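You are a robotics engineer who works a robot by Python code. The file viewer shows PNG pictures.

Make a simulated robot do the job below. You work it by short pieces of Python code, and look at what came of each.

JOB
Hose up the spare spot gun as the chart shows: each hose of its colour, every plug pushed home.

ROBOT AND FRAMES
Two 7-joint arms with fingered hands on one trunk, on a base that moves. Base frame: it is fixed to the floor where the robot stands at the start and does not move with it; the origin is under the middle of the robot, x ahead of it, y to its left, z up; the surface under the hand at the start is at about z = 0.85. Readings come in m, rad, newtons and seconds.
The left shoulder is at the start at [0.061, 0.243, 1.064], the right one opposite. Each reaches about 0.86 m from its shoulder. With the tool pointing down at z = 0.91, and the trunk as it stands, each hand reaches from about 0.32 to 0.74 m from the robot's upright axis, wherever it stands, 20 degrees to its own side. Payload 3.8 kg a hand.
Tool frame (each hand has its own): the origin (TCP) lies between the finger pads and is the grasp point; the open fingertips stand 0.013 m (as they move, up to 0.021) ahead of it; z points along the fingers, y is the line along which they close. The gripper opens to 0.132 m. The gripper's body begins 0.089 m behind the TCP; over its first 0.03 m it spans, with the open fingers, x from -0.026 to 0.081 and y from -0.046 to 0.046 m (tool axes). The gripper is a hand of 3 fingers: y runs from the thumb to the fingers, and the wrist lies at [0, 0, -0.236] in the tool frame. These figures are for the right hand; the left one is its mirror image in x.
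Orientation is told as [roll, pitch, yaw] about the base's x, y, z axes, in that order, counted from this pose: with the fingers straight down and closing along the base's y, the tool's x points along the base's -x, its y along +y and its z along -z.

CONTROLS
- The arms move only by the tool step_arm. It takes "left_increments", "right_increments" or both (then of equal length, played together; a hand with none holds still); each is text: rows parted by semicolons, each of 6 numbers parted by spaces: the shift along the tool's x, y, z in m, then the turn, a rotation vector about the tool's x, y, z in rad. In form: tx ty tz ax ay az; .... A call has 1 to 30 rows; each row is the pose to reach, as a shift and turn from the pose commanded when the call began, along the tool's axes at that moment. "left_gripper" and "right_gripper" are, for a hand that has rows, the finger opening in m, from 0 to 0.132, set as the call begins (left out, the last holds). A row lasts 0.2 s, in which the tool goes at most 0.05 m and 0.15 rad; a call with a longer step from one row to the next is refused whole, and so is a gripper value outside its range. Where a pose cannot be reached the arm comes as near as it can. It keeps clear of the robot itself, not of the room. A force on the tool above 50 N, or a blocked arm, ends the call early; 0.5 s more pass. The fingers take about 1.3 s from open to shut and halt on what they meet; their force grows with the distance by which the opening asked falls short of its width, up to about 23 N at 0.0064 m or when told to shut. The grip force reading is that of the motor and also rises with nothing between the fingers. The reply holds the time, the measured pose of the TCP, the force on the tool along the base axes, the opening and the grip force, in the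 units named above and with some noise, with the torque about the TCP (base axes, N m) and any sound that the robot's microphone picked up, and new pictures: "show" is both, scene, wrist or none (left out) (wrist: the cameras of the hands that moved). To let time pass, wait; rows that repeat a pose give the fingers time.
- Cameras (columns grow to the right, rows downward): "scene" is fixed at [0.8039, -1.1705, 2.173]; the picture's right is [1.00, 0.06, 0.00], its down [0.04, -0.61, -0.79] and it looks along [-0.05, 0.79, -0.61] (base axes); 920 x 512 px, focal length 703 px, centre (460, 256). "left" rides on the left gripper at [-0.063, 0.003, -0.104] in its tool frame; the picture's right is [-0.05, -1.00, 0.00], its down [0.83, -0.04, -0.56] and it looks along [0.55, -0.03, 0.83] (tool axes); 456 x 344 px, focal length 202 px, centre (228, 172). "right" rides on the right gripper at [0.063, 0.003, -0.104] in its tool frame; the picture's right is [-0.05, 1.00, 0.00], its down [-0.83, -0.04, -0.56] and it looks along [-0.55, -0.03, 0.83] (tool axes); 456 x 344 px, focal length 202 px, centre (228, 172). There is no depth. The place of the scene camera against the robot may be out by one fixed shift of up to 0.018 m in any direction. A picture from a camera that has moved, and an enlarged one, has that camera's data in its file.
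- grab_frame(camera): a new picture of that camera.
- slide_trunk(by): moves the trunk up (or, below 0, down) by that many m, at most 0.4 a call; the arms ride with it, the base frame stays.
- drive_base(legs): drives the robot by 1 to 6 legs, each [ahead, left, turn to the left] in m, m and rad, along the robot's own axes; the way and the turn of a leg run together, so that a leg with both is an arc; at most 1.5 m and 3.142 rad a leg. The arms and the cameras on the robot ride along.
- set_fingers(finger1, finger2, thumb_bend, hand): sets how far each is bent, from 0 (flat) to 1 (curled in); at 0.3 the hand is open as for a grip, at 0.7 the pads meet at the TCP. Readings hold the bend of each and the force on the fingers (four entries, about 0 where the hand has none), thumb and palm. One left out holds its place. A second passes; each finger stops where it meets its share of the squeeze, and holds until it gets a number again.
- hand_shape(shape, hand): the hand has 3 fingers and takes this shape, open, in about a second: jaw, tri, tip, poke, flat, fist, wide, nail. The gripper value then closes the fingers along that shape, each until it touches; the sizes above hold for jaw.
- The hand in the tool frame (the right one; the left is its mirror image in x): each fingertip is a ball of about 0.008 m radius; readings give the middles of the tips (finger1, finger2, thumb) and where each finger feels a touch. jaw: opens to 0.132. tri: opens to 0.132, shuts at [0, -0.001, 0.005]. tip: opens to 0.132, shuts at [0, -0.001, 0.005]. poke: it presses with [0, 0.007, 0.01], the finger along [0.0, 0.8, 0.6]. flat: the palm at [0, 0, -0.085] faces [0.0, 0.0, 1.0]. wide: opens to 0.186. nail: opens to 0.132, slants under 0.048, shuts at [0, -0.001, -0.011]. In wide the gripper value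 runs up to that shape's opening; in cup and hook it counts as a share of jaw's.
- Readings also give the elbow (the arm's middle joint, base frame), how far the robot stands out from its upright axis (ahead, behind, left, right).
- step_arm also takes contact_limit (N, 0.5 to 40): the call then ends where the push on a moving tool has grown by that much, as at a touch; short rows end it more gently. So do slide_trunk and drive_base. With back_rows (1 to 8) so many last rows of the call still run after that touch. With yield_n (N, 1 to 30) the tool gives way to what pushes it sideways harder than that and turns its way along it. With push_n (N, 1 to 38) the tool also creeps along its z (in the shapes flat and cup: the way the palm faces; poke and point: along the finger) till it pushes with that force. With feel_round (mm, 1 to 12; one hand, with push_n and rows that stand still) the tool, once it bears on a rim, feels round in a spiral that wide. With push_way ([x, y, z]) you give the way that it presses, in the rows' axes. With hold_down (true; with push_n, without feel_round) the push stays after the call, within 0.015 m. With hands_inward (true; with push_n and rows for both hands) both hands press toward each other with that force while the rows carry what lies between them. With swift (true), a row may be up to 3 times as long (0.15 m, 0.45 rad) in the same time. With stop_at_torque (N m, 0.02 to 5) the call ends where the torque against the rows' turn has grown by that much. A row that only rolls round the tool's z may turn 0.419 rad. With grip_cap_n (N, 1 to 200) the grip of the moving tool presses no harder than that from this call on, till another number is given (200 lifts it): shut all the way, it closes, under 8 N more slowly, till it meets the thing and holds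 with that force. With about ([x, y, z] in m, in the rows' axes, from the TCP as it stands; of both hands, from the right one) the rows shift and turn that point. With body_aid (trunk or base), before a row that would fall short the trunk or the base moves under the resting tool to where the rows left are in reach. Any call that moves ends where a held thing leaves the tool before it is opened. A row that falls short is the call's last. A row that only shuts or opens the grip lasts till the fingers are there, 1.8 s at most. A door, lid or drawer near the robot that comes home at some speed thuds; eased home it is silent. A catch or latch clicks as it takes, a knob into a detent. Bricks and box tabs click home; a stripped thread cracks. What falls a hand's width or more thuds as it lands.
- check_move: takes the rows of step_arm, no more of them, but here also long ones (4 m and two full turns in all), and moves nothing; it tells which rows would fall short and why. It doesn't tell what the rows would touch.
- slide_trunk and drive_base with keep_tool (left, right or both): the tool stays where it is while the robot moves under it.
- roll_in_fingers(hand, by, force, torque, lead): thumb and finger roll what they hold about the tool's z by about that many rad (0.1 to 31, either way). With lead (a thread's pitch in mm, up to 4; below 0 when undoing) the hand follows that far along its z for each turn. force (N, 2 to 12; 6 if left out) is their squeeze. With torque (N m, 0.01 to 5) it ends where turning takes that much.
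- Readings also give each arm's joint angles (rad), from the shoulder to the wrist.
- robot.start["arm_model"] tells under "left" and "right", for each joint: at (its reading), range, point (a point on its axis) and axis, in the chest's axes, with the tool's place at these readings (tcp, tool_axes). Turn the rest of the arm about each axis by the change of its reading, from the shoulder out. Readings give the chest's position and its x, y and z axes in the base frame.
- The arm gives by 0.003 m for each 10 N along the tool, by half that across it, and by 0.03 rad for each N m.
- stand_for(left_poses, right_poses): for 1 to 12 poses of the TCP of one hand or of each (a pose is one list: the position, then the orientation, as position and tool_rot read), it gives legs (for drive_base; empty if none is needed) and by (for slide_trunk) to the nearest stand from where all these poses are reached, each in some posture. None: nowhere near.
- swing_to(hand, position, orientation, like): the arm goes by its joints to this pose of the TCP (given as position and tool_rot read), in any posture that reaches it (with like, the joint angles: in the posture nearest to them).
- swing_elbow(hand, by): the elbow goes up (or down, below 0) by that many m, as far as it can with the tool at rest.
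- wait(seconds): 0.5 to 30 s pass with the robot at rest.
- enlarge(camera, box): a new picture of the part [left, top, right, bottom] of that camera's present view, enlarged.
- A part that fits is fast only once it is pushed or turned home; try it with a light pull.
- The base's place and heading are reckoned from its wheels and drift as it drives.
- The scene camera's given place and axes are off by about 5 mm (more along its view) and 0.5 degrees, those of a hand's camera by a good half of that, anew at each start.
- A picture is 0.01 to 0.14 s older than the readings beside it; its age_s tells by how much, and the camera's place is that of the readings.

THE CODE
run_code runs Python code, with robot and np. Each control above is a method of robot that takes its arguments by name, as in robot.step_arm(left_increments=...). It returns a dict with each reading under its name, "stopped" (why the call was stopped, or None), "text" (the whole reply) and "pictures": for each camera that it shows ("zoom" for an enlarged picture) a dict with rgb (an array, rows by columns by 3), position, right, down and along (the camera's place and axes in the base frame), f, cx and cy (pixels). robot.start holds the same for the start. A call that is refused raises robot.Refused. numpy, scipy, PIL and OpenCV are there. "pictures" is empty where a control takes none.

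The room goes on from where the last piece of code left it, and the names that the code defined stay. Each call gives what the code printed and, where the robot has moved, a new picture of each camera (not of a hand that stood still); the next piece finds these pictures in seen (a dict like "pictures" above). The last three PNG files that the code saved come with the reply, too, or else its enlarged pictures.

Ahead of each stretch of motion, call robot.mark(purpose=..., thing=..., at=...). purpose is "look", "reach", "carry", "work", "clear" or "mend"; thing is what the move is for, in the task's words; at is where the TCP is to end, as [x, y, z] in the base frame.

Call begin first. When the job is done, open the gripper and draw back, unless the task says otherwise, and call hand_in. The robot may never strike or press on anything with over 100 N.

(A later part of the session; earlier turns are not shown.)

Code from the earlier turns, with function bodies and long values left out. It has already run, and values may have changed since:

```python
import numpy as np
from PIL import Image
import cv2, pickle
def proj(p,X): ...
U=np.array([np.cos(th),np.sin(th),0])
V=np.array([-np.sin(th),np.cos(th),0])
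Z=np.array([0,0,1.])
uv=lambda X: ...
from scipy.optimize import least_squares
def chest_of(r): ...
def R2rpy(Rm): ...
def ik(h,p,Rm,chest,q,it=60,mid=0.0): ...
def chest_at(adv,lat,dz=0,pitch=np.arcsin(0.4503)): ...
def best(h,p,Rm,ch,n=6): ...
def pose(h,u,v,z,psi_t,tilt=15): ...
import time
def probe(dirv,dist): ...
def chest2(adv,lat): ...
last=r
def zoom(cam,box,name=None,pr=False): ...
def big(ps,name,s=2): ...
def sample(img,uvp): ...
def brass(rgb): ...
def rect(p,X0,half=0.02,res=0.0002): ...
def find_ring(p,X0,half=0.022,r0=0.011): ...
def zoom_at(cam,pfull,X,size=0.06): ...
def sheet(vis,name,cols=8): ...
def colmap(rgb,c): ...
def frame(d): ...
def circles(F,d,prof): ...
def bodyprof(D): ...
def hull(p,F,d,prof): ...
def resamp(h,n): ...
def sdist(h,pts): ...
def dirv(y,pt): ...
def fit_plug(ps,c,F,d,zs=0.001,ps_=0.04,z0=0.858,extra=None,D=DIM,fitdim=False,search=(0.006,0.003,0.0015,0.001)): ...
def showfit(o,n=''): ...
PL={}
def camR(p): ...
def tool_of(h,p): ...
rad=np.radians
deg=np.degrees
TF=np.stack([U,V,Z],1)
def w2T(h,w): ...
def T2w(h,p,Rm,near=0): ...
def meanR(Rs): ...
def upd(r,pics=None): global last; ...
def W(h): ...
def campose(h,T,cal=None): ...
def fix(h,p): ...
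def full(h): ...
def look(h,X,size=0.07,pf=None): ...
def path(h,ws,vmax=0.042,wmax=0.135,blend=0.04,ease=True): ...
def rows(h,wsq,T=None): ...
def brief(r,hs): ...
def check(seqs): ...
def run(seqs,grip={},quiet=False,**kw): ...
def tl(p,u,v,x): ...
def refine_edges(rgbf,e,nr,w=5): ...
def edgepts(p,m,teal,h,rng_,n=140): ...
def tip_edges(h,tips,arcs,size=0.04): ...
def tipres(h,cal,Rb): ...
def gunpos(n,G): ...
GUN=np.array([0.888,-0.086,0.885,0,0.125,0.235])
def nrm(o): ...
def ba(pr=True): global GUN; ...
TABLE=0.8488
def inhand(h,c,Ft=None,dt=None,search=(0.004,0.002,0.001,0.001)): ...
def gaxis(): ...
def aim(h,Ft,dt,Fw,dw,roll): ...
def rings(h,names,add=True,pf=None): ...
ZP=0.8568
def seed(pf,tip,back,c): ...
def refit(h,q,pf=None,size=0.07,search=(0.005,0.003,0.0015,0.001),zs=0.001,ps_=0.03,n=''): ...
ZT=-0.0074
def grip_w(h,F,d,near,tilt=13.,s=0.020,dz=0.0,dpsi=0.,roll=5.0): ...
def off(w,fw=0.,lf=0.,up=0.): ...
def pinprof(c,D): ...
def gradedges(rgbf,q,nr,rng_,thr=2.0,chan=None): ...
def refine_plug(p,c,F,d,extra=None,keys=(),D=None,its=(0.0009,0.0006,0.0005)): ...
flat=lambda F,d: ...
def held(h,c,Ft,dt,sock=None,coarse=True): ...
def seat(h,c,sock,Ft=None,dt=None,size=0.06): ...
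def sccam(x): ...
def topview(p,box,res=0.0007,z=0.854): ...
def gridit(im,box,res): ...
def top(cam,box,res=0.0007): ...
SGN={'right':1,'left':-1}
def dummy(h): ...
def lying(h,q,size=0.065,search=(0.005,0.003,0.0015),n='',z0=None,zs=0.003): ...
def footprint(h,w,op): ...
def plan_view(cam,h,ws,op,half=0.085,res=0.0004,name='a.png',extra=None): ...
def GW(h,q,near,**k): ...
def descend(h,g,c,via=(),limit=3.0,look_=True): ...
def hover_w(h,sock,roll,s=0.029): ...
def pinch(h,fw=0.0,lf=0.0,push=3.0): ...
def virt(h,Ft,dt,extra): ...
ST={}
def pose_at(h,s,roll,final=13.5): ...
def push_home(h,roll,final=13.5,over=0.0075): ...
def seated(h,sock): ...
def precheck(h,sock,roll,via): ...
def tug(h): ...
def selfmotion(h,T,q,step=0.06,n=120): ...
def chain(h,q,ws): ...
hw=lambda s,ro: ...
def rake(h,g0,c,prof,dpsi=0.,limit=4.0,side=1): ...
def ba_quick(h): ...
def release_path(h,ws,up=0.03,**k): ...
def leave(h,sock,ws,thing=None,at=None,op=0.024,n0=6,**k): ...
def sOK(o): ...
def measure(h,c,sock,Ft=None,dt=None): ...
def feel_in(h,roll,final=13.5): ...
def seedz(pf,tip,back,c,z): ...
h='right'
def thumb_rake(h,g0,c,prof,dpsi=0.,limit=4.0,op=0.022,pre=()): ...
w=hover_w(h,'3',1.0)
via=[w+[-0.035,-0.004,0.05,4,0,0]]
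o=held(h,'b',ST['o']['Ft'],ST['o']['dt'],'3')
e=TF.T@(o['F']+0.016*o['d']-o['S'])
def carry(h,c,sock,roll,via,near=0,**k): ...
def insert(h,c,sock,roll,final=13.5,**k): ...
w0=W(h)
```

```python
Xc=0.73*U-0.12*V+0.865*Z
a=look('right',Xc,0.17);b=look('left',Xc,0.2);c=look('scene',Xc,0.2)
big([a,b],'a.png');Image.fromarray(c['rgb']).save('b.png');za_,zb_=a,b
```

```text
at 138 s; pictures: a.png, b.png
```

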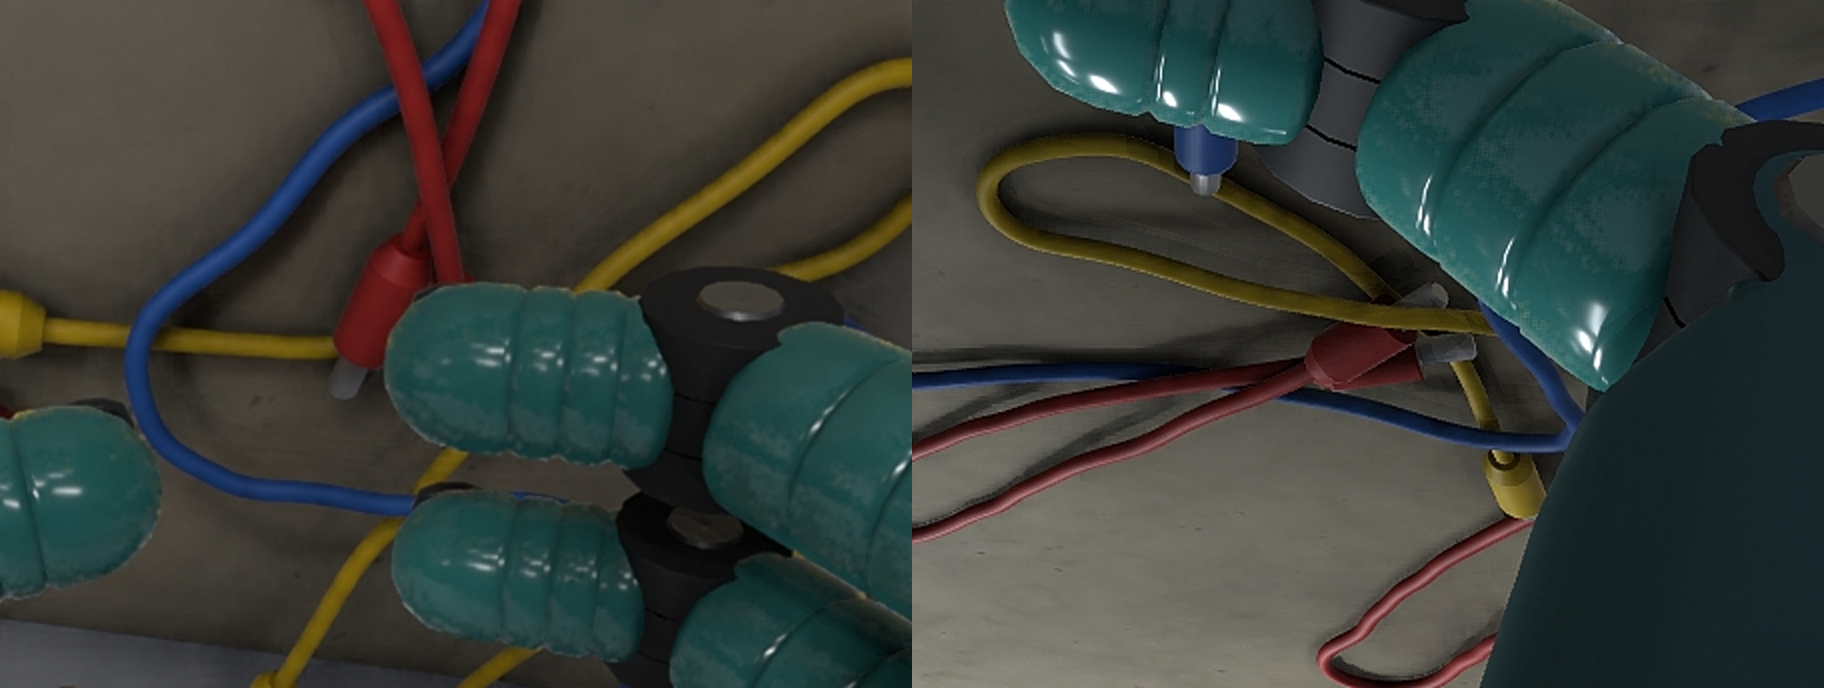

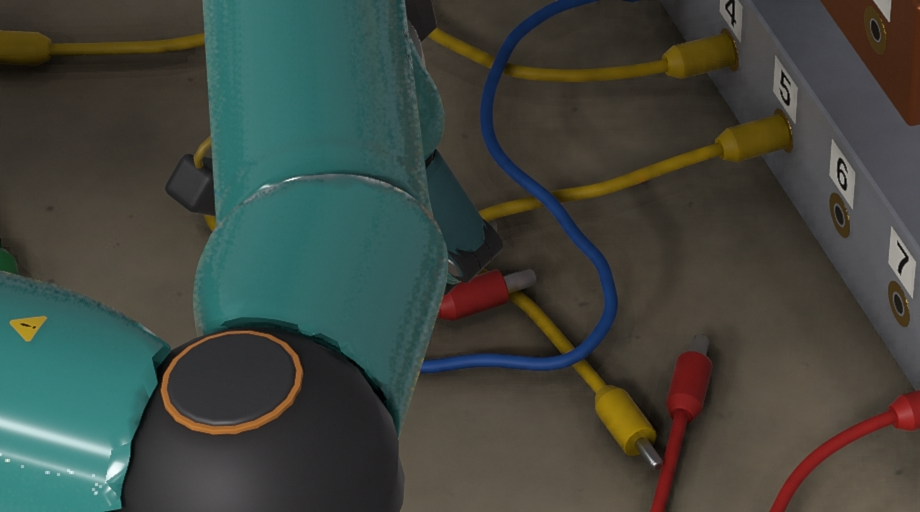

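```python
hv=np.array([0.545,-0.248,0.895,30,3,2])
robot.mark(purpose='mend',thing='red hose dragged in among the others',at=list(w2T(h,hv+[0,0,-0.047,0,0,0])[0]))
q=path(h,[hv+[0.02,0.005,0.035,0,0,0],hv]);q=np.r_[q,q[-1:]];t=check({h:np.r_[q,[hv-[0,0,0.047,0,0,0]],[[0.51,-0.47,0.87,60,3,2]]]})['text'];print(t[:200])
if t.startswith('every'):
    r=run({h:q},{h:0.018})
    plan_view(h,h,[hv-[0,0,0.047,0,0,0]],0.018,half=0.1)
```

```text
every row is in reach
right fingertips at the last pose, as now bent (base frame): [[0.644, -0.219, 0.881], [0.646, -0.195, 0.882], [0.684, -0.21, 0.88]]
t=139.7 right w= [ 0.5437 -0.2505  0.8928 30.1339  2.8659  2.1448] F(uvz) [ 0.9  0.3 -0.1] width 0.0176 grip 0.0 fing [0.1, 0.0, 0.0, 0.1, 0.1, 0.0]
   >> None ["right joints allow a turn about the tool's z of: [3.665, -2.269]"]
at 140 s; pictures: scene, right, a.png
```

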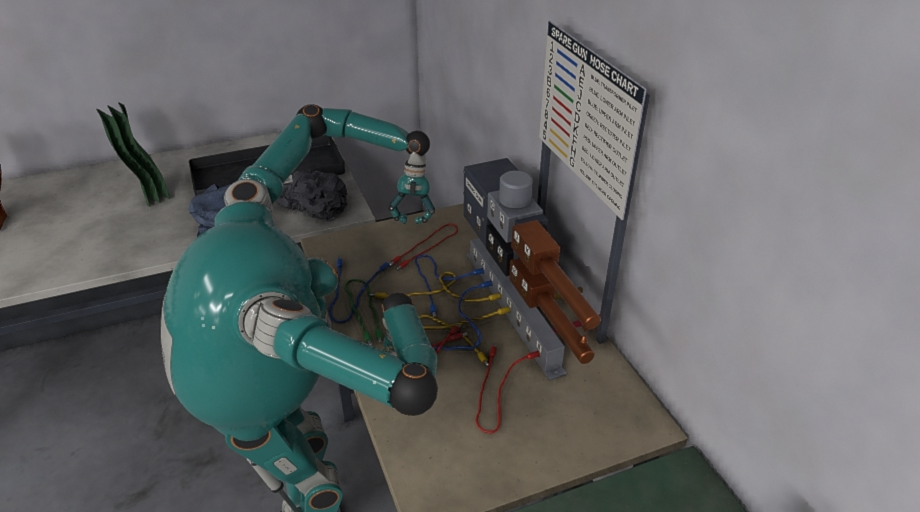

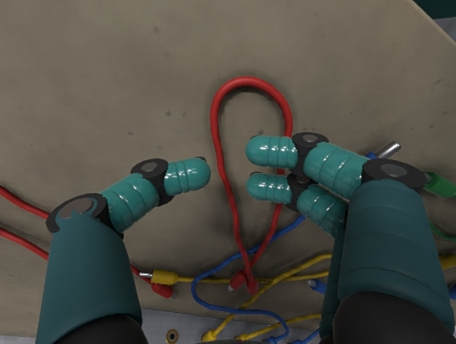

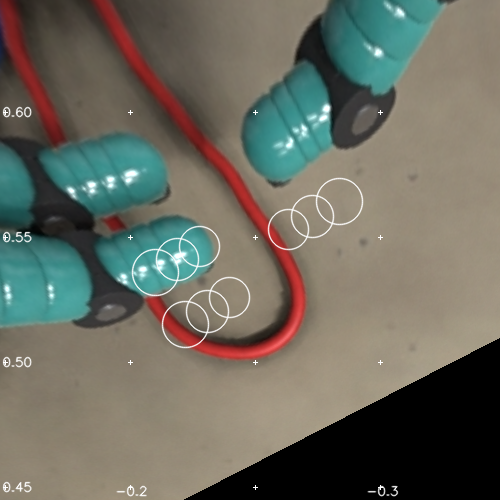

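```python
g=np.array([0.5575,-0.2525,0.8465,29,3,2]);w0=W(h)
q=[w0+(g+[0,0,0.012,0,0,0]-w0)*np.r_[[min(1,t_*1.6)]*2,t_,[min(1,t_*1.6)]*3] for t_ in np.linspace(0,1,7)[1:]]+[g+[0,0,u/1000,0,0,0] for u in(7,4,2,0.5,-1,-2.2,-3.2)]
r=run({h:q},contact_limit=3.0)
r=run({h:[W(h)]*3},{h:0.0},push_n=2.5);print(r['right_fingertips'])
w0=W(h);end=np.array([0.535,-0.465,0.853,58,3,2])
robot.mark(purpose='mend',thing='red hose drawn out to free table',at=list(w2T(h,end)[0]))
r=run({h:path(h,[w0+[-0.006,-0.035,0.008,3,0,0],end],vmax=0.025)})
Image.fromarray(top('right',(0.45,0.85,-0.55,-0.05),0.0007)).save('a.png')
```

```text
t=143.2 right w= [ 0.5596 -0.2509  0.847  29.2907  3.0559  1.7517] F(uvz) [-0.3 -0.1  1.9] width 0.0179 grip 0.2 fing [0.0, 0.0, 0.0, 0.1, 0.8, 0.0]
   >> stopped in row 13 (right hand): the force on the tool changed by as much as was asked; the commanded pose now lies on the row's line, as far along as the tool got ['right_touch: [-, -, [0.0015, -0.0178, -0.0035]]', "right joints allow a turn about the tool's z of: [3.665, -2.443]", "stopped in row 13 (right hand): the force on the tool changed by as much as was asked; the commanded pose now lies on the row's line, as far along as the tool got"]
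t=145.1 right w= [ 0.5583 -0.2513  0.8484 29.2208  3.0417  1.7796] F(uvz) [0.2 1.  0.8] width 0.0001 grip 23.0 fing [1.0, 0.0, 0.1, 0.1, 0.0, 0.1]
   >> None ['left_mean force: [0.18, -0.17, -0.17]', 'right_mean force: [-0.48, 0.84, 2.83]', 'right_touch: [[0.0127, 0.0031, -0.0022], -, -]', "right joints allow a turn about the tool's z of: [3.665, -2.443]"]
[[0.0121, 0.0052, -0.01], [-0.012, 0.0053, -0.0098], [0.0, -0.0106, -0.0105]]
t=147.7 right w= [ 0.5339 -0.4638  0.8539 57.5502  2.9303  2.3142] F(uvz) [-0.1  0.   0. ] width 0.0001 grip 23.3 fing [0.0, 0.0, 0.0, 0.0, 0.0, 0.0]
   >> None ["right joints allow a turn about the tool's z of: [4.887, -1.047]"]
at 148 s; pictures: scene, right, a.png
```

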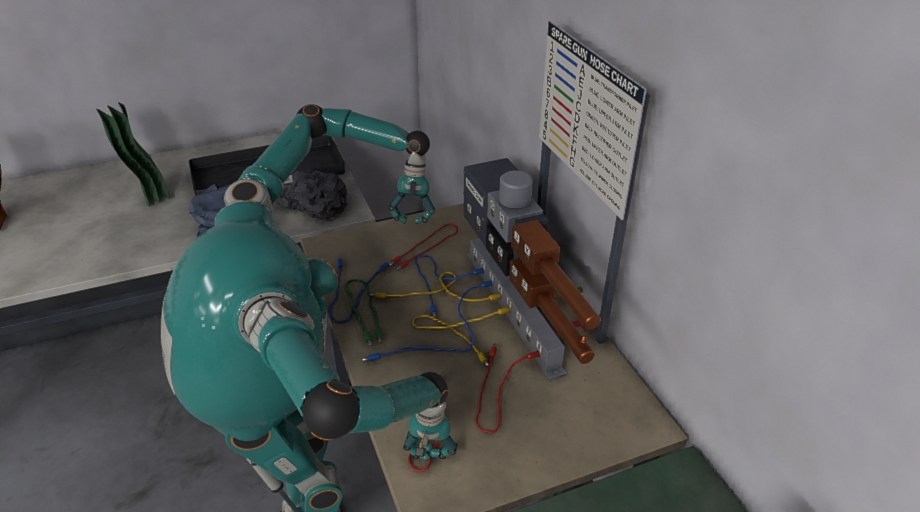

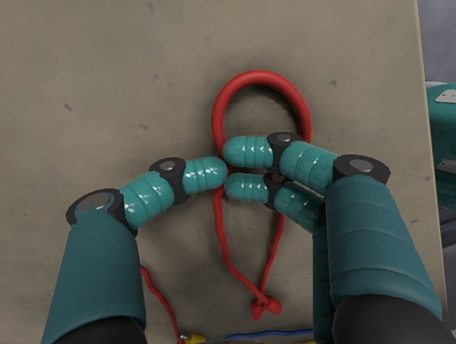

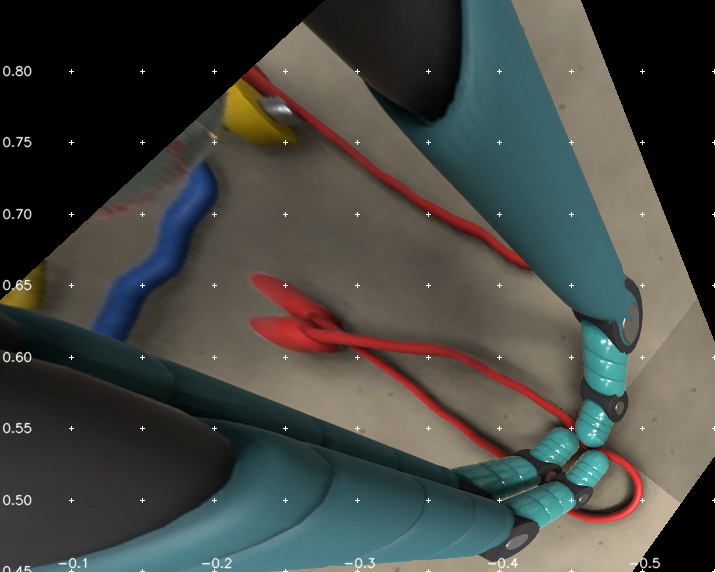

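```python
q_=PL['r1b'];o=lying('left',dict(q_,F=np.r_[q_['F'][:2],ZP]),n='r1b',search=(0.008,0.005,0.003,0.0015),size=0.08);q_.update(F=o['F'],d=o['d'])
g0=GW('left',q_,-150);hv=off(g0,0,0.003,0.036)
w0=W('right');qr=np.r_[[w0]*2,path('right',[w0+[0.005,0.005,0.05,0,0,0],[0.60,-0.35,0.99,65,15,5]])]
ql=path('left',[hv+[0.005,0.003,0.03,8,0,0],hv]);t=check({'right':qr})['text']+check({'left':ql})['text'];print(t.count('every'))
robot.mark(purpose='reach',thing='red hose plug for socket 6',at=list(w2T('left',g0)[0]))
r=run({'right':qr,'left':ql},{'right':0.022,'left':0.022})
h='left';o=lying(h,q_,n='r1b');g0=GW(h,q_,-150)
plan_view(h,h,[off(g0,0,0.003),off(g0,0,0.009)],0.022,extra=o['vis'][0])
```

```text
r1b F uvz [0.6797 0.2004 0.8553] yaw_t -150.1 pitch 0.8 (130, 67, 21, 'sd z 0.6 pitch 0.4')
2
t=150.2 right w= [ 0.6005 -0.3483  0.9893 65.1914 14.8563  4.9933] F(uvz) [-0.5 -0.5  0.4] width 0.0225 grip 0.0 fing [0.0, 0.0, 0.0, 0.0, 0.0, 0.0]
t=150.2 left w= [   0.6954    0.2079    0.8867 -150.0079   15.2385   -5.021 ] F(uvz) [0.4 0.2 0.1] width 0.0207 grip 0.3 fing [0.1, 0.1, 0.0, 0.0, 0.0, 0.1]
   >> None ["left joints allow a turn about the tool's z of: [2.618, -3.665]", "right joints allow a turn about the tool's z of: [4.887, -1.047]"]
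r1b F uvz [0.6785 0.2011 0.8559] yaw_t -149.9 pitch 0.6 (129, 51, 17, 'sd z 0.3 pitch 0.3')
at 150 s; pictures: scene, right, left, a.png
```

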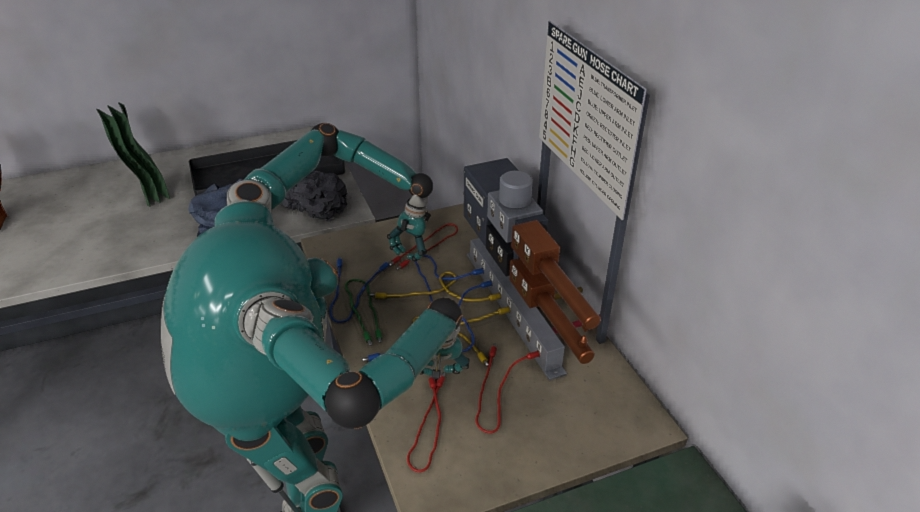

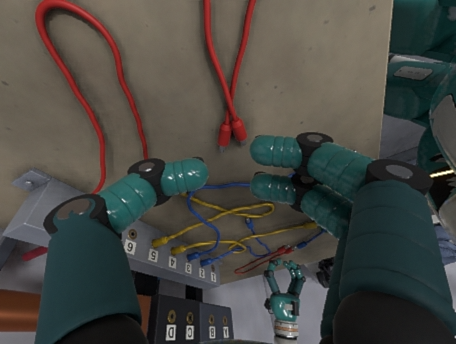

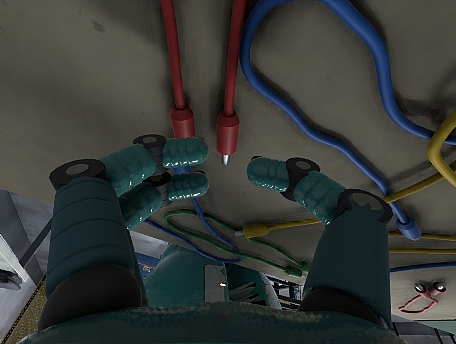

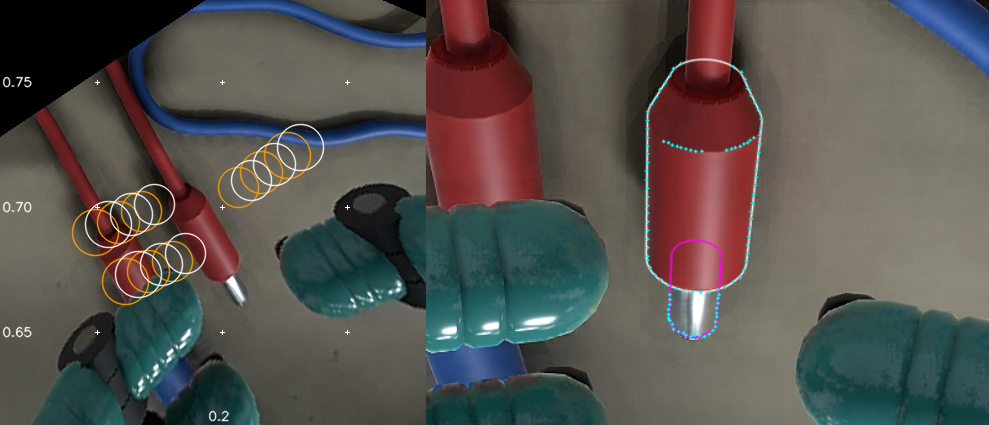

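```python
q_=PL['r1a'];q_['F'][2]=ZP;q_['F']+=0.001*U+0.002*V
o=lying(h,q_,n='r1a',search=(0.005,0.003,0.0015),zs=0.001);g0=GW(h,q_,-150);print(g0)
gE=off(g0,0,-0.028)+[0,0,0,-5,0,0]
box=(0.58,0.76,0.15,0.33);im,_=topview(look('scene',0.67*U+0.24*V+0.855*Z,0.2),box,0.0004,0.856);im=gridit(im,box,0.0004)
for w,col in((off(g0,0,-0.004),(255,160,0)),(gE,(255,255,255))):
    for X,r_ in footprint(h,w,0.022):
        a=uv(X);cv2.circle(im,(int((box[3]-a[1])/0.0004),int((box[1]-a[0])/0.0004)),int(r_/0.0004),col,1,cv2.LINE_AA)
Image.fromarray(np.concatenate([im,cv2.resize(o['vis'][0],(int(456*im.shape[0]/344),im.shape[0]))],1)).save('a.png')
```

```text
r1a F uvz [0.6635 0.2297 0.8557] yaw_t -149.4 pitch 0.6 (88, 0, 19, 'sd z 0.6 pitch 0.9')
[   0.6785    0.2404    0.8498 -149.4384   15.       -5.    ]
at 150 s; pictures: a.png
```

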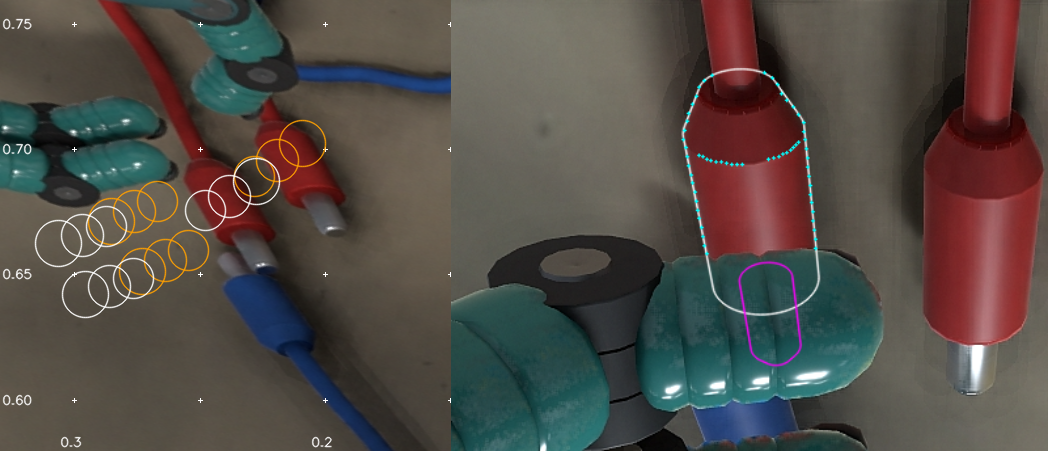

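```python
import inspect
def thumb_rake(h,g0,c,prof,dpsi=0.,limit=4.0,op=0.022):
    """prof: thumb ball (mm outside the plug's axis, mm over the table, roll in deg)"""
    sg=SGN[h];tb=np.array([0,-op/2-0.0096,-0.0123]);pt,Rt=w2T(h,g0);ax=pt+Rt@np.array([0,-0.001,ZT]);tb0=pt+Rt@tb
    a=rad(g0[3]);lf=TF@np.array([-np.sin(a),np.cos(a),0])*sg;e0=(ax-tb0)@lf;E0,E1=prof[0][0],prof[-1][0]
    def mk(e,hh,ro):
        w=g0.copy();w[5]=sg*ro;w[3]+=dpsi*np.clip((E0-e)/max(E0-E1,1e-6),0,1);Rm=w2T(h,w)[1]
        X=tb0+lf*(e0-e/1000);X[2]=TABLE+0.001+hh/1000;w[:3]=TF.T@(X-Rm@tb);return w
    w0=W(h);a_=mk(*prof[0]);n=max(3,int(np.ceil(np.linalg.norm((a_-w0)[:3])/0.007)))
    q=[w0+(a_-w0)*np.r_[[min(1,(i+1)/n*1.4)]*2,((i+1)/n)**1.5,[min(1,(i+1)/n*1.3)]*3] for i in range(n-1)]
    q+=[mk(*p_) for p_ in prof];end=mk(prof[-1][0],10.0,5);q+=[end+[0,0,u/1000,0,0,0] for u in(-0.7,-1.8,-2.8,-3.6)]
    r=run({h:q},contact_limit=limit);print('   off plan (uvz mm)',np.round((W(h)-end)[:3]*1000,1))
    o=held(h,c,np.array([-0.019*SGN[h],-0.004,-0.002]),np.array([-0.966*SGN[h],0,0.259]))
    print('   s=%.1f'%(1000*(o['Ft']-[0,0,-0.0125])@o['dt']));big(o['vis'],'a.png',1);return o
def sOK(o):
    s=(o['Ft']-[0,0,-0.0125])@o['dt'];yaw=abs(deg(np.arcsin(o['dt'][1])))
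    return o['rms'][0]>70 and abs(s-0.0207)<0.004 and o['Ft'][2]<0.0018 and abs(o['Ft'][1])<0.008 and yaw<10,float(np.clip(s-0.0207,-0.003,0.003))
robot.mark(purpose='reach',thing='red hose plug for socket 6',at=list(w2T(h,gE)[0]))
o=thumb_rake(h,g0,'r',[(16.5,22,-8.5),(15,20.2,-8.5),(11,19.8,-8),(7,19.2,-7),(3,18,-5.3),(-1,16,-2.5),(-4.5,13.5,1),(-7.5,11.5,3.8),(-9.5,10.8,5)],dpsi=-5)
ok,fw=sOK(o);w0=W(h);w=hover_w(h,'6',-14.0)
via=[w0+[0.005,-0.01,0.10,8,0,0],[0.69,0.08,1.05,-95,15,-8],[0.73,-0.12,1.02,-35,15,-14],w+[-0.04,-0.002,0.03,-8,0,0]]
print(ok,precheck(h,'6',-14.0,via))
```

```text
t=154.9 left w= [   0.6659    0.2669    0.8504 -154.4703   15.0286   -4.8262] F(uvz) [-0.2 -0.8  0.2] width 0.0214 grip 0.0 fing [0.1, 0.0, 0.0, 0.0, 0.4, 0.1]
   >> stopped in row 17 (left hand): the force on the tool changed by as much as was asked; the commanded pose now lies on the row's line, as far along as the tool got ['left_touch: [-, -, [-0.0054, -0.0192, -0.0047]]', "left joints allow a turn about the tool's z of: [2.443, -3.665]", "stopped in row 17 (left hand): the force on the tool changed by as much as was asked; the commanded pose now lies on the row's line, as far along as the tool got"]
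   off plan (uvz mm) [0.8 0.  0.6]
held F uvz [0.6506 0.2557 0.8566] yaw_t -157.6 pitch 1.0 (129, 40, 12, 'sd z 0.2 pitch 0.2')
   in tool [ 0.0196 -0.003  -0.0015] tilt 14.2 yaw 3.2
   s=21.5
every row is in reach
True True
at 155 s; pictures: scene, left, a.png
```

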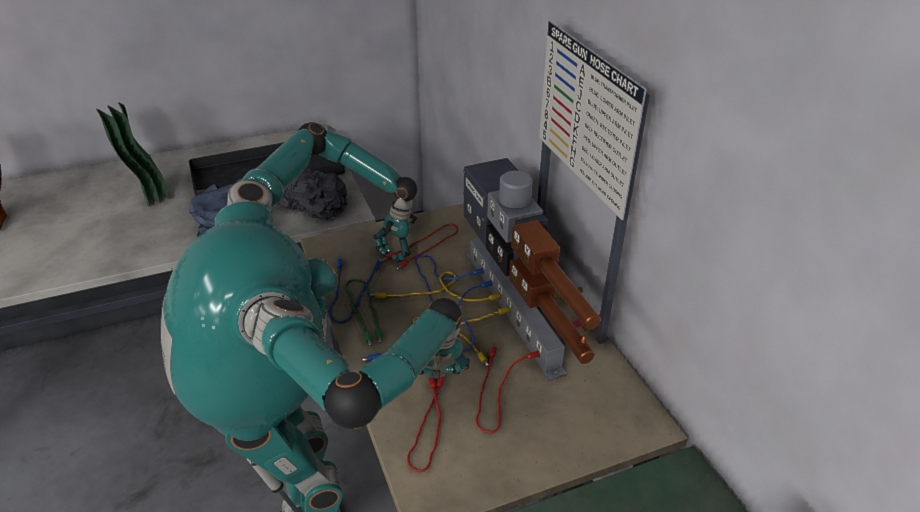

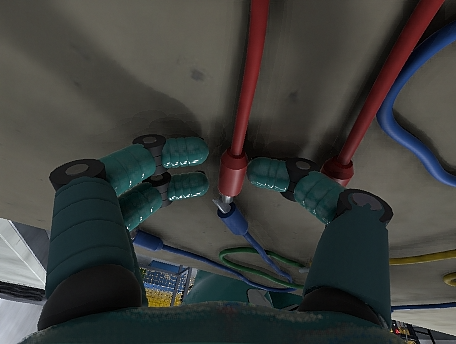

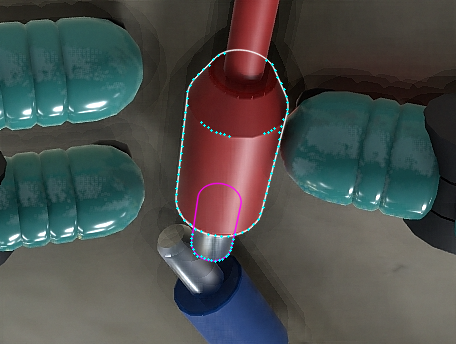

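```python
for ro in(-7.,-10.,-14.):
    w=hover_w(h,'6',ro);via=[w0+[0.005,-0.01,0.10,8,0,0],[0.69,0.08,1.05,-95,15,-7],[0.73,-0.12,1.02,-35,15,ro],w+[-0.04,-0.002,0.03,-8,0,0]]
    wz=w+[0.04,0,0,0,-3,0];qq,e,mg=ik(h,*w2T(h,wz),chest_of(last),[1.75,0.15,-1.57,0.6,-1.24,0.97,2.29]);print(ro,np.round(qq,2),e)
    if e<1e-3 and qq[3]>0.3 and precheck(h,'6',ro,via):break
print('roll',ro)
if pinch(h,fw) and carry(h,'r','6',ro,via):insert(h,'r','6',ro)
```

```text
-7.0 [ 1.78 -0.19 -1.59  0.03 -1.31  1.16  2.12] 0.015759327045457197
-10.0 [ 1.77 -0.16 -1.57  0.06 -1.28  1.13  2.11] 0.009822682149792367
-14.0 [ 1.77 -0.08 -1.58  0.19 -1.24  1.07  2.15] 0.0007074280933074643
roll -14.0
t=156.4 left w= [   0.6642    0.2669    0.8498 -154.4927   14.9319   -4.8352] F(uvz) [0.9 0.6 0.9] width 0.0104 grip 16.1 fing [7.7, 6.8, 0.0, 0.0, 13.3, 0.1]
   >> None ['left_mean force: [-0.29, 0.48, 1.86]', 'left_touch: [[-0.0108, 0.0076, -0.0098], [0.0133, 0.0062, -0.0075], [-0.0002, -0.0074, -0.0093]]', 'right_mean force: [-0.14, 0.28, -0.38]', "left joints allow a turn about the tool's z of: [2.443, -3.665]"]
t=161.7 left w= [  0.8404  -0.1794   0.8782  -2.5493  17.1616 -13.9607] F(uvz) [ 1.  -0.9  0.2] width 0.0092 grip 15.4 fing [8.0, 6.1, 0.0, 0.0, 13.7, 0.1]
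   >> None ['left_touch: [[-0.009, 0.0057, -0.0104], [0.0112, 0.0059, -0.0082], [-0.0002, -0.008, -0.0101]]', "left joints allow a turn about the tool's z of: [5.585, -0.698]"]
held F uvz [ 0.8596 -0.1774  0.8837] yaw_t -0.4 pitch 3.5 (65, 41, 18, 'sd z 0.3 pitch 0.3')
   in tool [ 0.02   -0.0014 -0.0001] tilt 13.3 yaw -1.2
   ring off(vz mm) [0.4 0. ] r 0.01026 q 0.86
   tip-socket (uvz mm) [-13.9  -1.3   0.2]
t=166.4 left w= [  0.8567  -0.1778   0.8792  -1.2808  13.6945 -13.5711] F(uvz) [-1.4  1.3  0.3] width 0.0076 grip 22.9 fing [10.0, 9.0, 0.1, 0.0, 18.4, 0.1]
   >> stopped in row 8 (left hand): the force on the tool changed by as much as was asked; the commanded pose now lies on the row's line, as far along as the tool got ['left_touch: [[-0.0095, 0.0059, -0.0072], [0.0086, 0.0066, -0.0057], [0.0022, -0.008, -0.0077]]', "left joints allow a turn about the tool's z of: [5.411, -0.698]", "stopped in row 8 (left hand): the force on the tool changed by as much as was asked; the commanded pose now lies on the row's line, as far along as the tool got"]
   body 13.3 mm from the ring
held F uvz [ 0.8756 -0.1764  0.8824] yaw_t -0.8 pitch 0.3 (56, 41, 15, 'sd z 0.3 pitch 0.3')
   in tool [ 0.0192 -0.001   0.0011] tilt 13.3 yaw -0.4
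   ring off(vz mm) [0.9 0.1] r 0.01029 q 0.66
   tip-socket (uvz mm) [ 2.1 -0.9 -2.1]
t=168.7 left w= [  0.8615  -0.1782   0.8819  -0.2553  12.9412 -13.9256] F(uvz) [-3.5  1.2  1.2] width 0.0072 grip 22.9 fing [9.6, 8.3, 0.1, 0.1, 17.3, 0.0]
   >> None ['left_touch: [[-0.008, 0.0056, -0.007], [0.009, 0.0074, -0.0043], [0.0014, -0.008, -0.0075]]', "left joints allow a turn about the tool's z of: [5.411, -0.698]"]
t=171.3 left w= [  0.8734  -0.1789   0.8801  -0.2474  12.5309 -13.811 ] F(uvz) [-20.9   7.2   2.1] width 0.0078 grip 22.8 fing [10.9, 10.8, 0.1, 0.0, 25.2, 0.1]
   >> None ['left_touch: [[-0.009, 0.006, -0.0078], [0.0088, 0.0065, -0.0046], [0.003, -0.0076, -0.0069]]', "left joints allow a turn about the tool's z of: [5.236, -0.873]", 'heard: snap']
t=172.2 left w= [  0.8731  -0.1775   0.8811  -0.1238  13.3    -14.0355] F(uvz) [ 5.4 -1.1 -2.1] width 0.0069 grip 23.3 fing [9.0, 9.6, 0.1, 0.0, 16.3, 0.0]
   >> None ['left_mean force: [5.05, 1.65, -1.54]', 'left_touch: [[-0.0084, 0.0066, -0.0063], [0.0084, 0.007, -0.0042], [0.0024, -0.0083, -0.0069]]', 'right_mean force: [-0.17, 0.0, -0.18]', "left joints allow a turn about the tool's z of: [5.411, -0.698]"]
   pull 5.3 N, hand came back 0.3 mm
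RESULT True
at 172 s; pictures: scene, left, a.png
```

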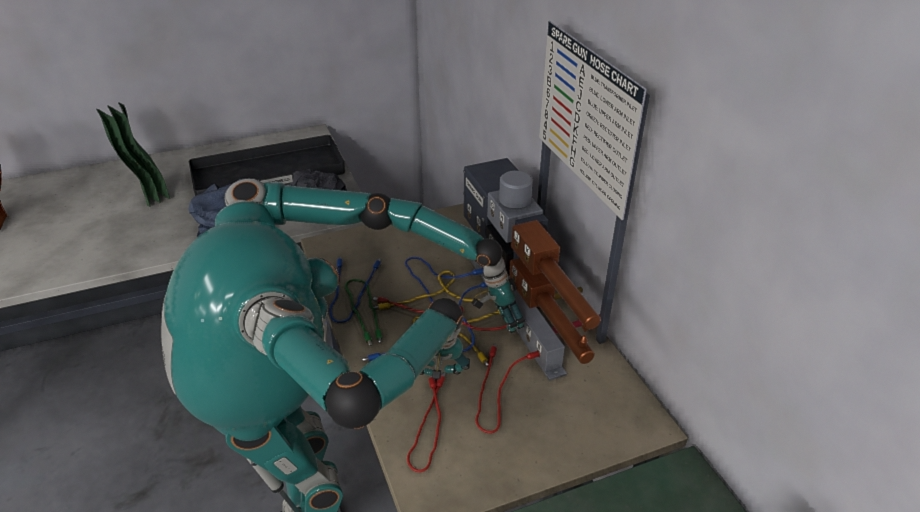

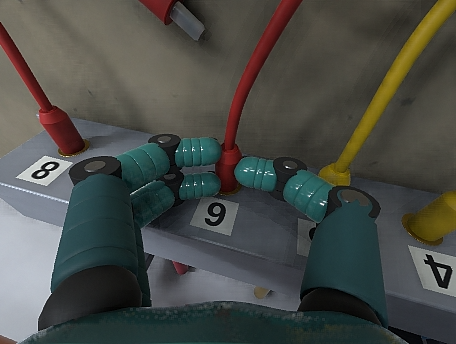

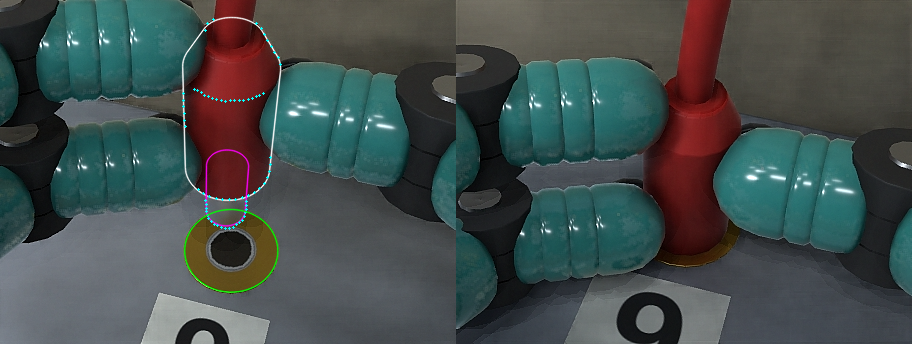

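```python
ST['o']['Ft']=ST['o']['Ft'].copy();ST['o']['Ft'][1]=0.005
w0=W(h)
if leave(h,'6',[w0+[-0.07,0.03,0.09,-15,0,5],[0.68,0.10,1.0,-110,15,-5]],op=0.021):
    Image.fromarray(top('scene',(0.42,0.92,-0.40,0.42),0.0008)).save('a.png')
    Image.fromarray(top('left',(0.46,0.9,-0.25,0.25),0.0007)).save('b.png')
zp=ST['o']['zp'];F,d=ST['o']['F'],ST['o']['d']
t0=time.time();o=fit_plug([zp],'r',F,d,z0=None,search=(0.003,0.0015,0.001),extra=lambda F_,d_:np.r_[(F_-F)/0.004,(d_-d)/0.1]);t1=time.time();o=refine_plug(zp,'r',o['F'],o['d']);t2=time.time();find_ring(zp,gunpos('6',GUN),half=0.016,r0=0.0102);print(t1-t0,t2-t1,time.time()-t2)
```

```text
t=176.6 left w= [   0.6802    0.1009    1.0001 -110.2468   15.3377   -4.8473] F(uvz) [ 0.1 -0.2 -1.1] width 0.0206 grip 0.0 fing [0.1, 0.0, 0.0, 0.0, 0.0, 0.1]
   >> None ["left joints allow a turn about the tool's z of: [3.665, -2.967]"]
0.3577141761779785 0.9459455013275146 0.04095792770385742
at 177 s; pictures: scene, left, a.png, b.png
```

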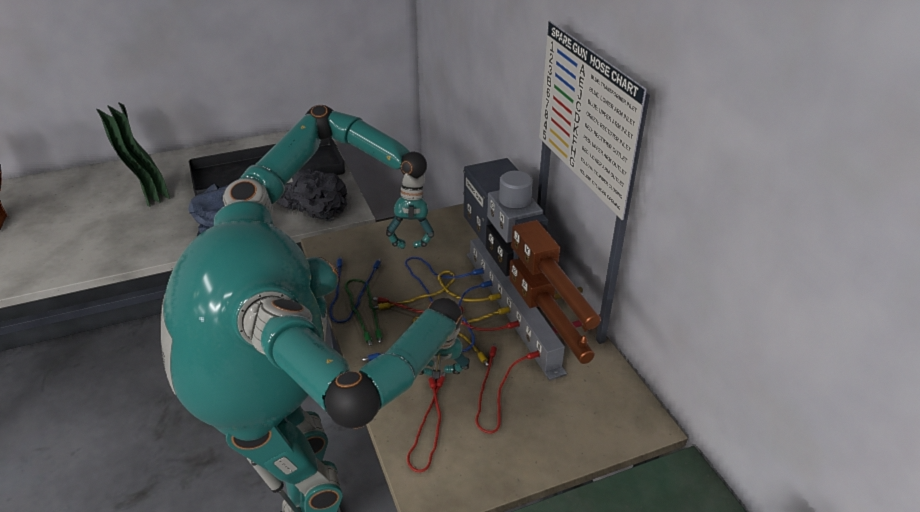

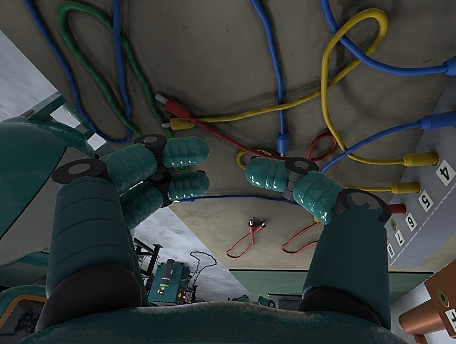

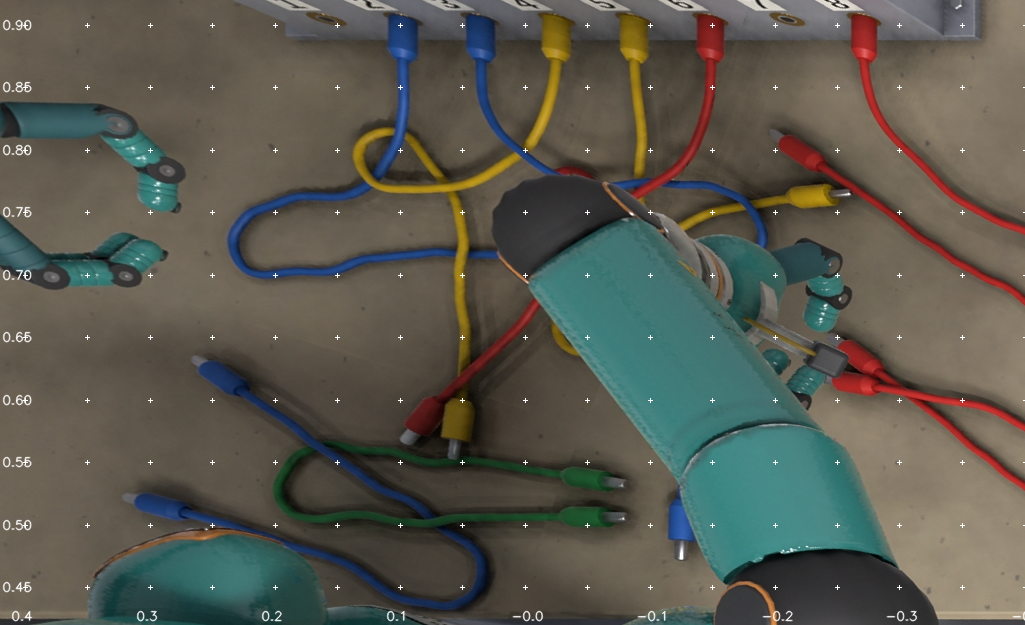

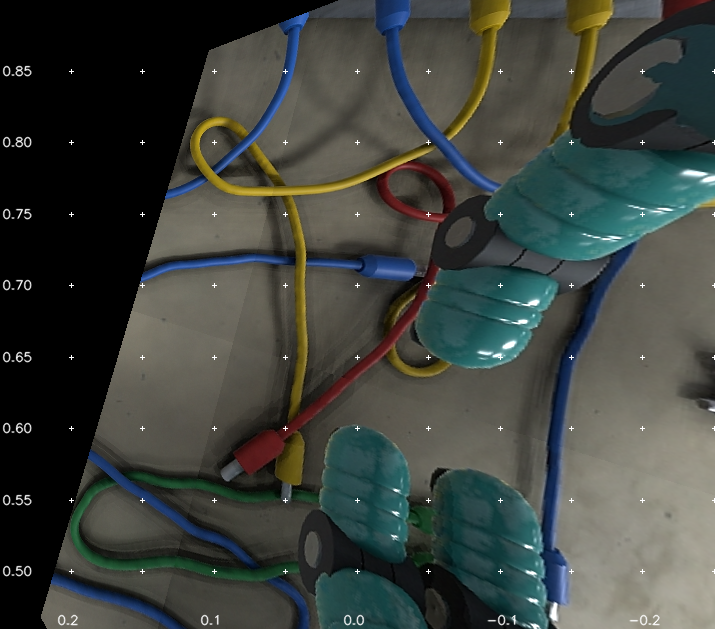

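```python
AN=np.linspace(0,2*np.pi,36,endpoint=False);CA,SA=np.cos(AN)[:,None],np.sin(AN)[:,None]
def frame(d):
    a=np.array([d[1]-0.2*d[2],0.3*d[2]-d[0],0.2*d[0]-0.3*d[1]]);a/=np.sqrt(a@a);return a,np.array([d[1]*a[2]-d[2]*a[1],d[2]*a[0]-d[0]*a[2],d[0]*a[1]-d[1]*a[0]])
def circles(F,d,prof):
    a,b=frame(d);ring=CA*a+SA*b
    return np.concatenate([F+s*d+r*ring for s,r in prof])
def hull(p,F,d,prof):
    q=proj(p,circles(F,d,prof));i=cv2.convexHull(q.astype(np.float32),returnPoints=False)[:,0];return q[i]
def sdist(h,pts):
    e=np.concatenate([h[1:],h[:1]])-h;n=e[:,::-1]*[1,-1];n=n/(np.sqrt((n*n).sum(1))[:,None]+1e-12)
    return (pts@n.T-(h*n).sum(1)).max(1)
_ls=least_squares
def least_squares(f,x0,**k):
    if 'max_nfev' in k:k.update(max_nfev=12,xtol=1e-5,ftol=1e-4)
    return _ls(f,x0,**k)
t0=time.time();o=fit_plug([zp],'r',F+0.001,d,z0=None,search=(0.003,0.0015,0.001),extra=lambda F_,d_:np.r_[(F_-F)/0.004,(d_-d)/0.1]);t1=time.time();o=refine_plug(zp,'r',o['F'],o['d']);t2=time.time();print(t1-t0,t2-t1,o['F']-F,o['d']-d)
def seeduv(tip,back,c,z=None):
    T=tip[0]*U+tip[1]*V;B=back[0]*U+back[1]*V;d=(T-B)/np.linalg.norm(T-B);return dict(F=(T+B)/2+0.008*d+(z or ZP)*Z,d=d,c=c)
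PL['r1b']=seeduv((0.565,0.092),(0.595,0.054),'r',0.86);PL['y1a']=seeduv((0.550,0.050),(0.598,0.046),'y')
o1=lying(h,PL['r1b'],n='r1b',z0=0.861,zs=0.01,search=(0.006,0.004,0.002,0.001));o2=lying(h,PL['y1a'],n='y1a')
big(o1['vis']+o2['vis'],'a.png',1)
```

```text
0.16956615447998047 0.2655634880065918 [ 0.0014  0.0004 -0.0012] [-0.0027  0.0047  0.028 ]
r1b F uvz [0.5783 0.0829 0.8581] yaw_t 120.2 pitch 7.2 (132, 84, 1, 'sd z 0.9 pitch 0.8')
y1a F uvz [0.5673 0.0503 0.8565] yaw_t 173.2 pitch 2.7 (99, 72, 4, 'sd z 0.9 pitch 0.6')
at 177 s; pictures: a.png
```

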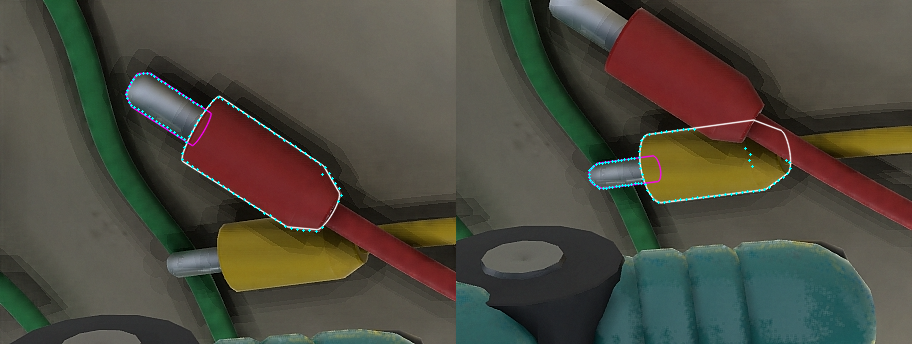

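```python
Xc=PL['r1b']['F']-0.015*PL['r1b']['d']
zs=look('scene',Xc,0.12);zl_=look('left',Xc,0.07)
os_=fit_plug([zs],'y',PL['y1a']['F'],PL['y1a']['d'],z0=ZP,search=(0.005,0.003,0.002));showfit(os_,'y1a scene')
zs2=dict(zs,position=zs['position']+(PL['y1a']['F']-os_['F']))
o=fit_plug([zl_,zs2],'r',PL['r1b']['F'],PL['r1b']['d']*[1,1,0],z0=None,search=(0.005,0.003,0.002,0.001));showfit(o,'r1b both')
Image.fromarray(cv2.resize(o['vis'][1][100:420,250:670],None,fx=2,fy=2)).save('a.png');oj=o
```

```text
y1a scene F uvz [0.5685 0.0541 0.8563] yaw_t 168.5 pitch -1.7 [(132, 0.36)]
r1b both F uvz [0.5765 0.0815 0.8549] yaw_t 131.4 pitch -8.0 [(132, 0.06), (117, 0.1)]
at 177 s; pictures: a.png
```

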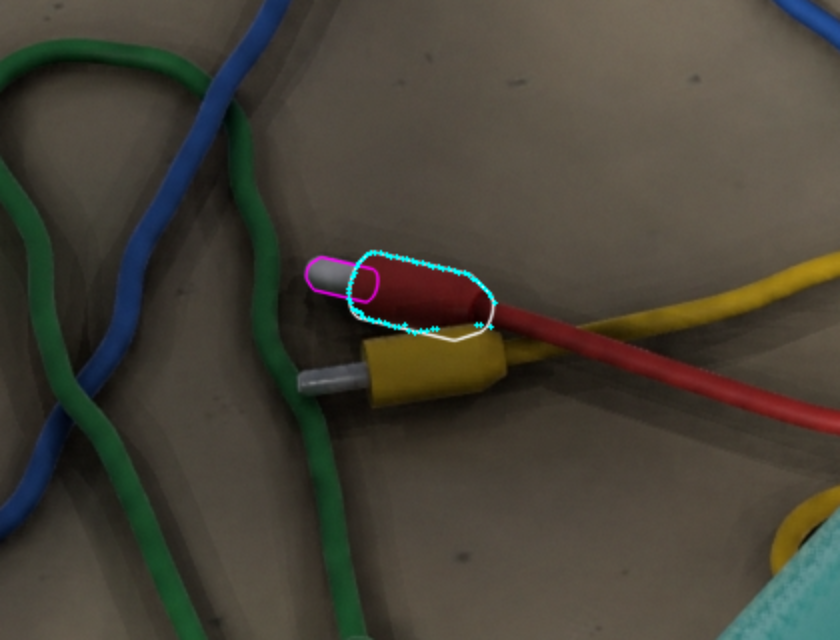

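```python
q_=PL['r1b'];q_.update(F=oj['F']+[0,0,0.001],d=oj['d']);g0=GW(h,q_,-230);hv=off(g0,0.004,0,0.04)+[0,0,0,0,0,8]
robot.mark(purpose='reach',thing='free red plug for socket D',at=list(w2T(h,off(g0,0,-0.04))[0]))
q=path(h,[hv+[0.02,0,0.04,25,0,0],hv]);q=np.r_[q,q[-1:]];t=check({h:np.r_[q,[off(g0,0,-0.04)-[0,0,0,10,0,0]]]})['text'];print(t[:100])
if t.startswith('every'):
    r=run({h:q});print(r['left_joint angles'])
    o=lying(h,q_,n='r1b',z0=0.859,zs=0.005);o2=lying(h,PL['y1a'],n='y1a');g0=GW(h,q_,-230)
    plan_view(h,h,[off(g0,0.008,-0.004),off(g0,0,-0.042)-[0,0,0,8,0,0]],0.022,extra=o['vis'][0])
```

```text
every row is in reach
left fingertips at the last pose, as now bent (base frame): [[0.54, 0.358, 0.8
t=180.6 left w= [   0.5862    0.0718    0.8893 -228.6543   15.3027    3.0051] F(uvz) [ 0.7  0.1 -0.2] width 0.0206 grip 0.1 fing [0.1, 0.0, 0.0, 0.0, 0.0, 0.1]
   >> None ["left joints allow a turn about the tool's z of: [1.92, -4.538]"]
[1.707, 0.86, -1.599, 2.0, -1.398, 1.433, -0.979]
r1b F uvz [0.5752 0.0839 0.8567] yaw_t 131.4 pitch -6.8 (130, 44, 4, 'sd z 0.3 pitch 0.4')
y1a F uvz [0.5659 0.0522 0.8577] yaw_t 173.9 pitch 2.8 (131, 60, 6, 'sd z 0.3 pitch 0.4')
at 181 s; pictures: scene, left, a.png
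```

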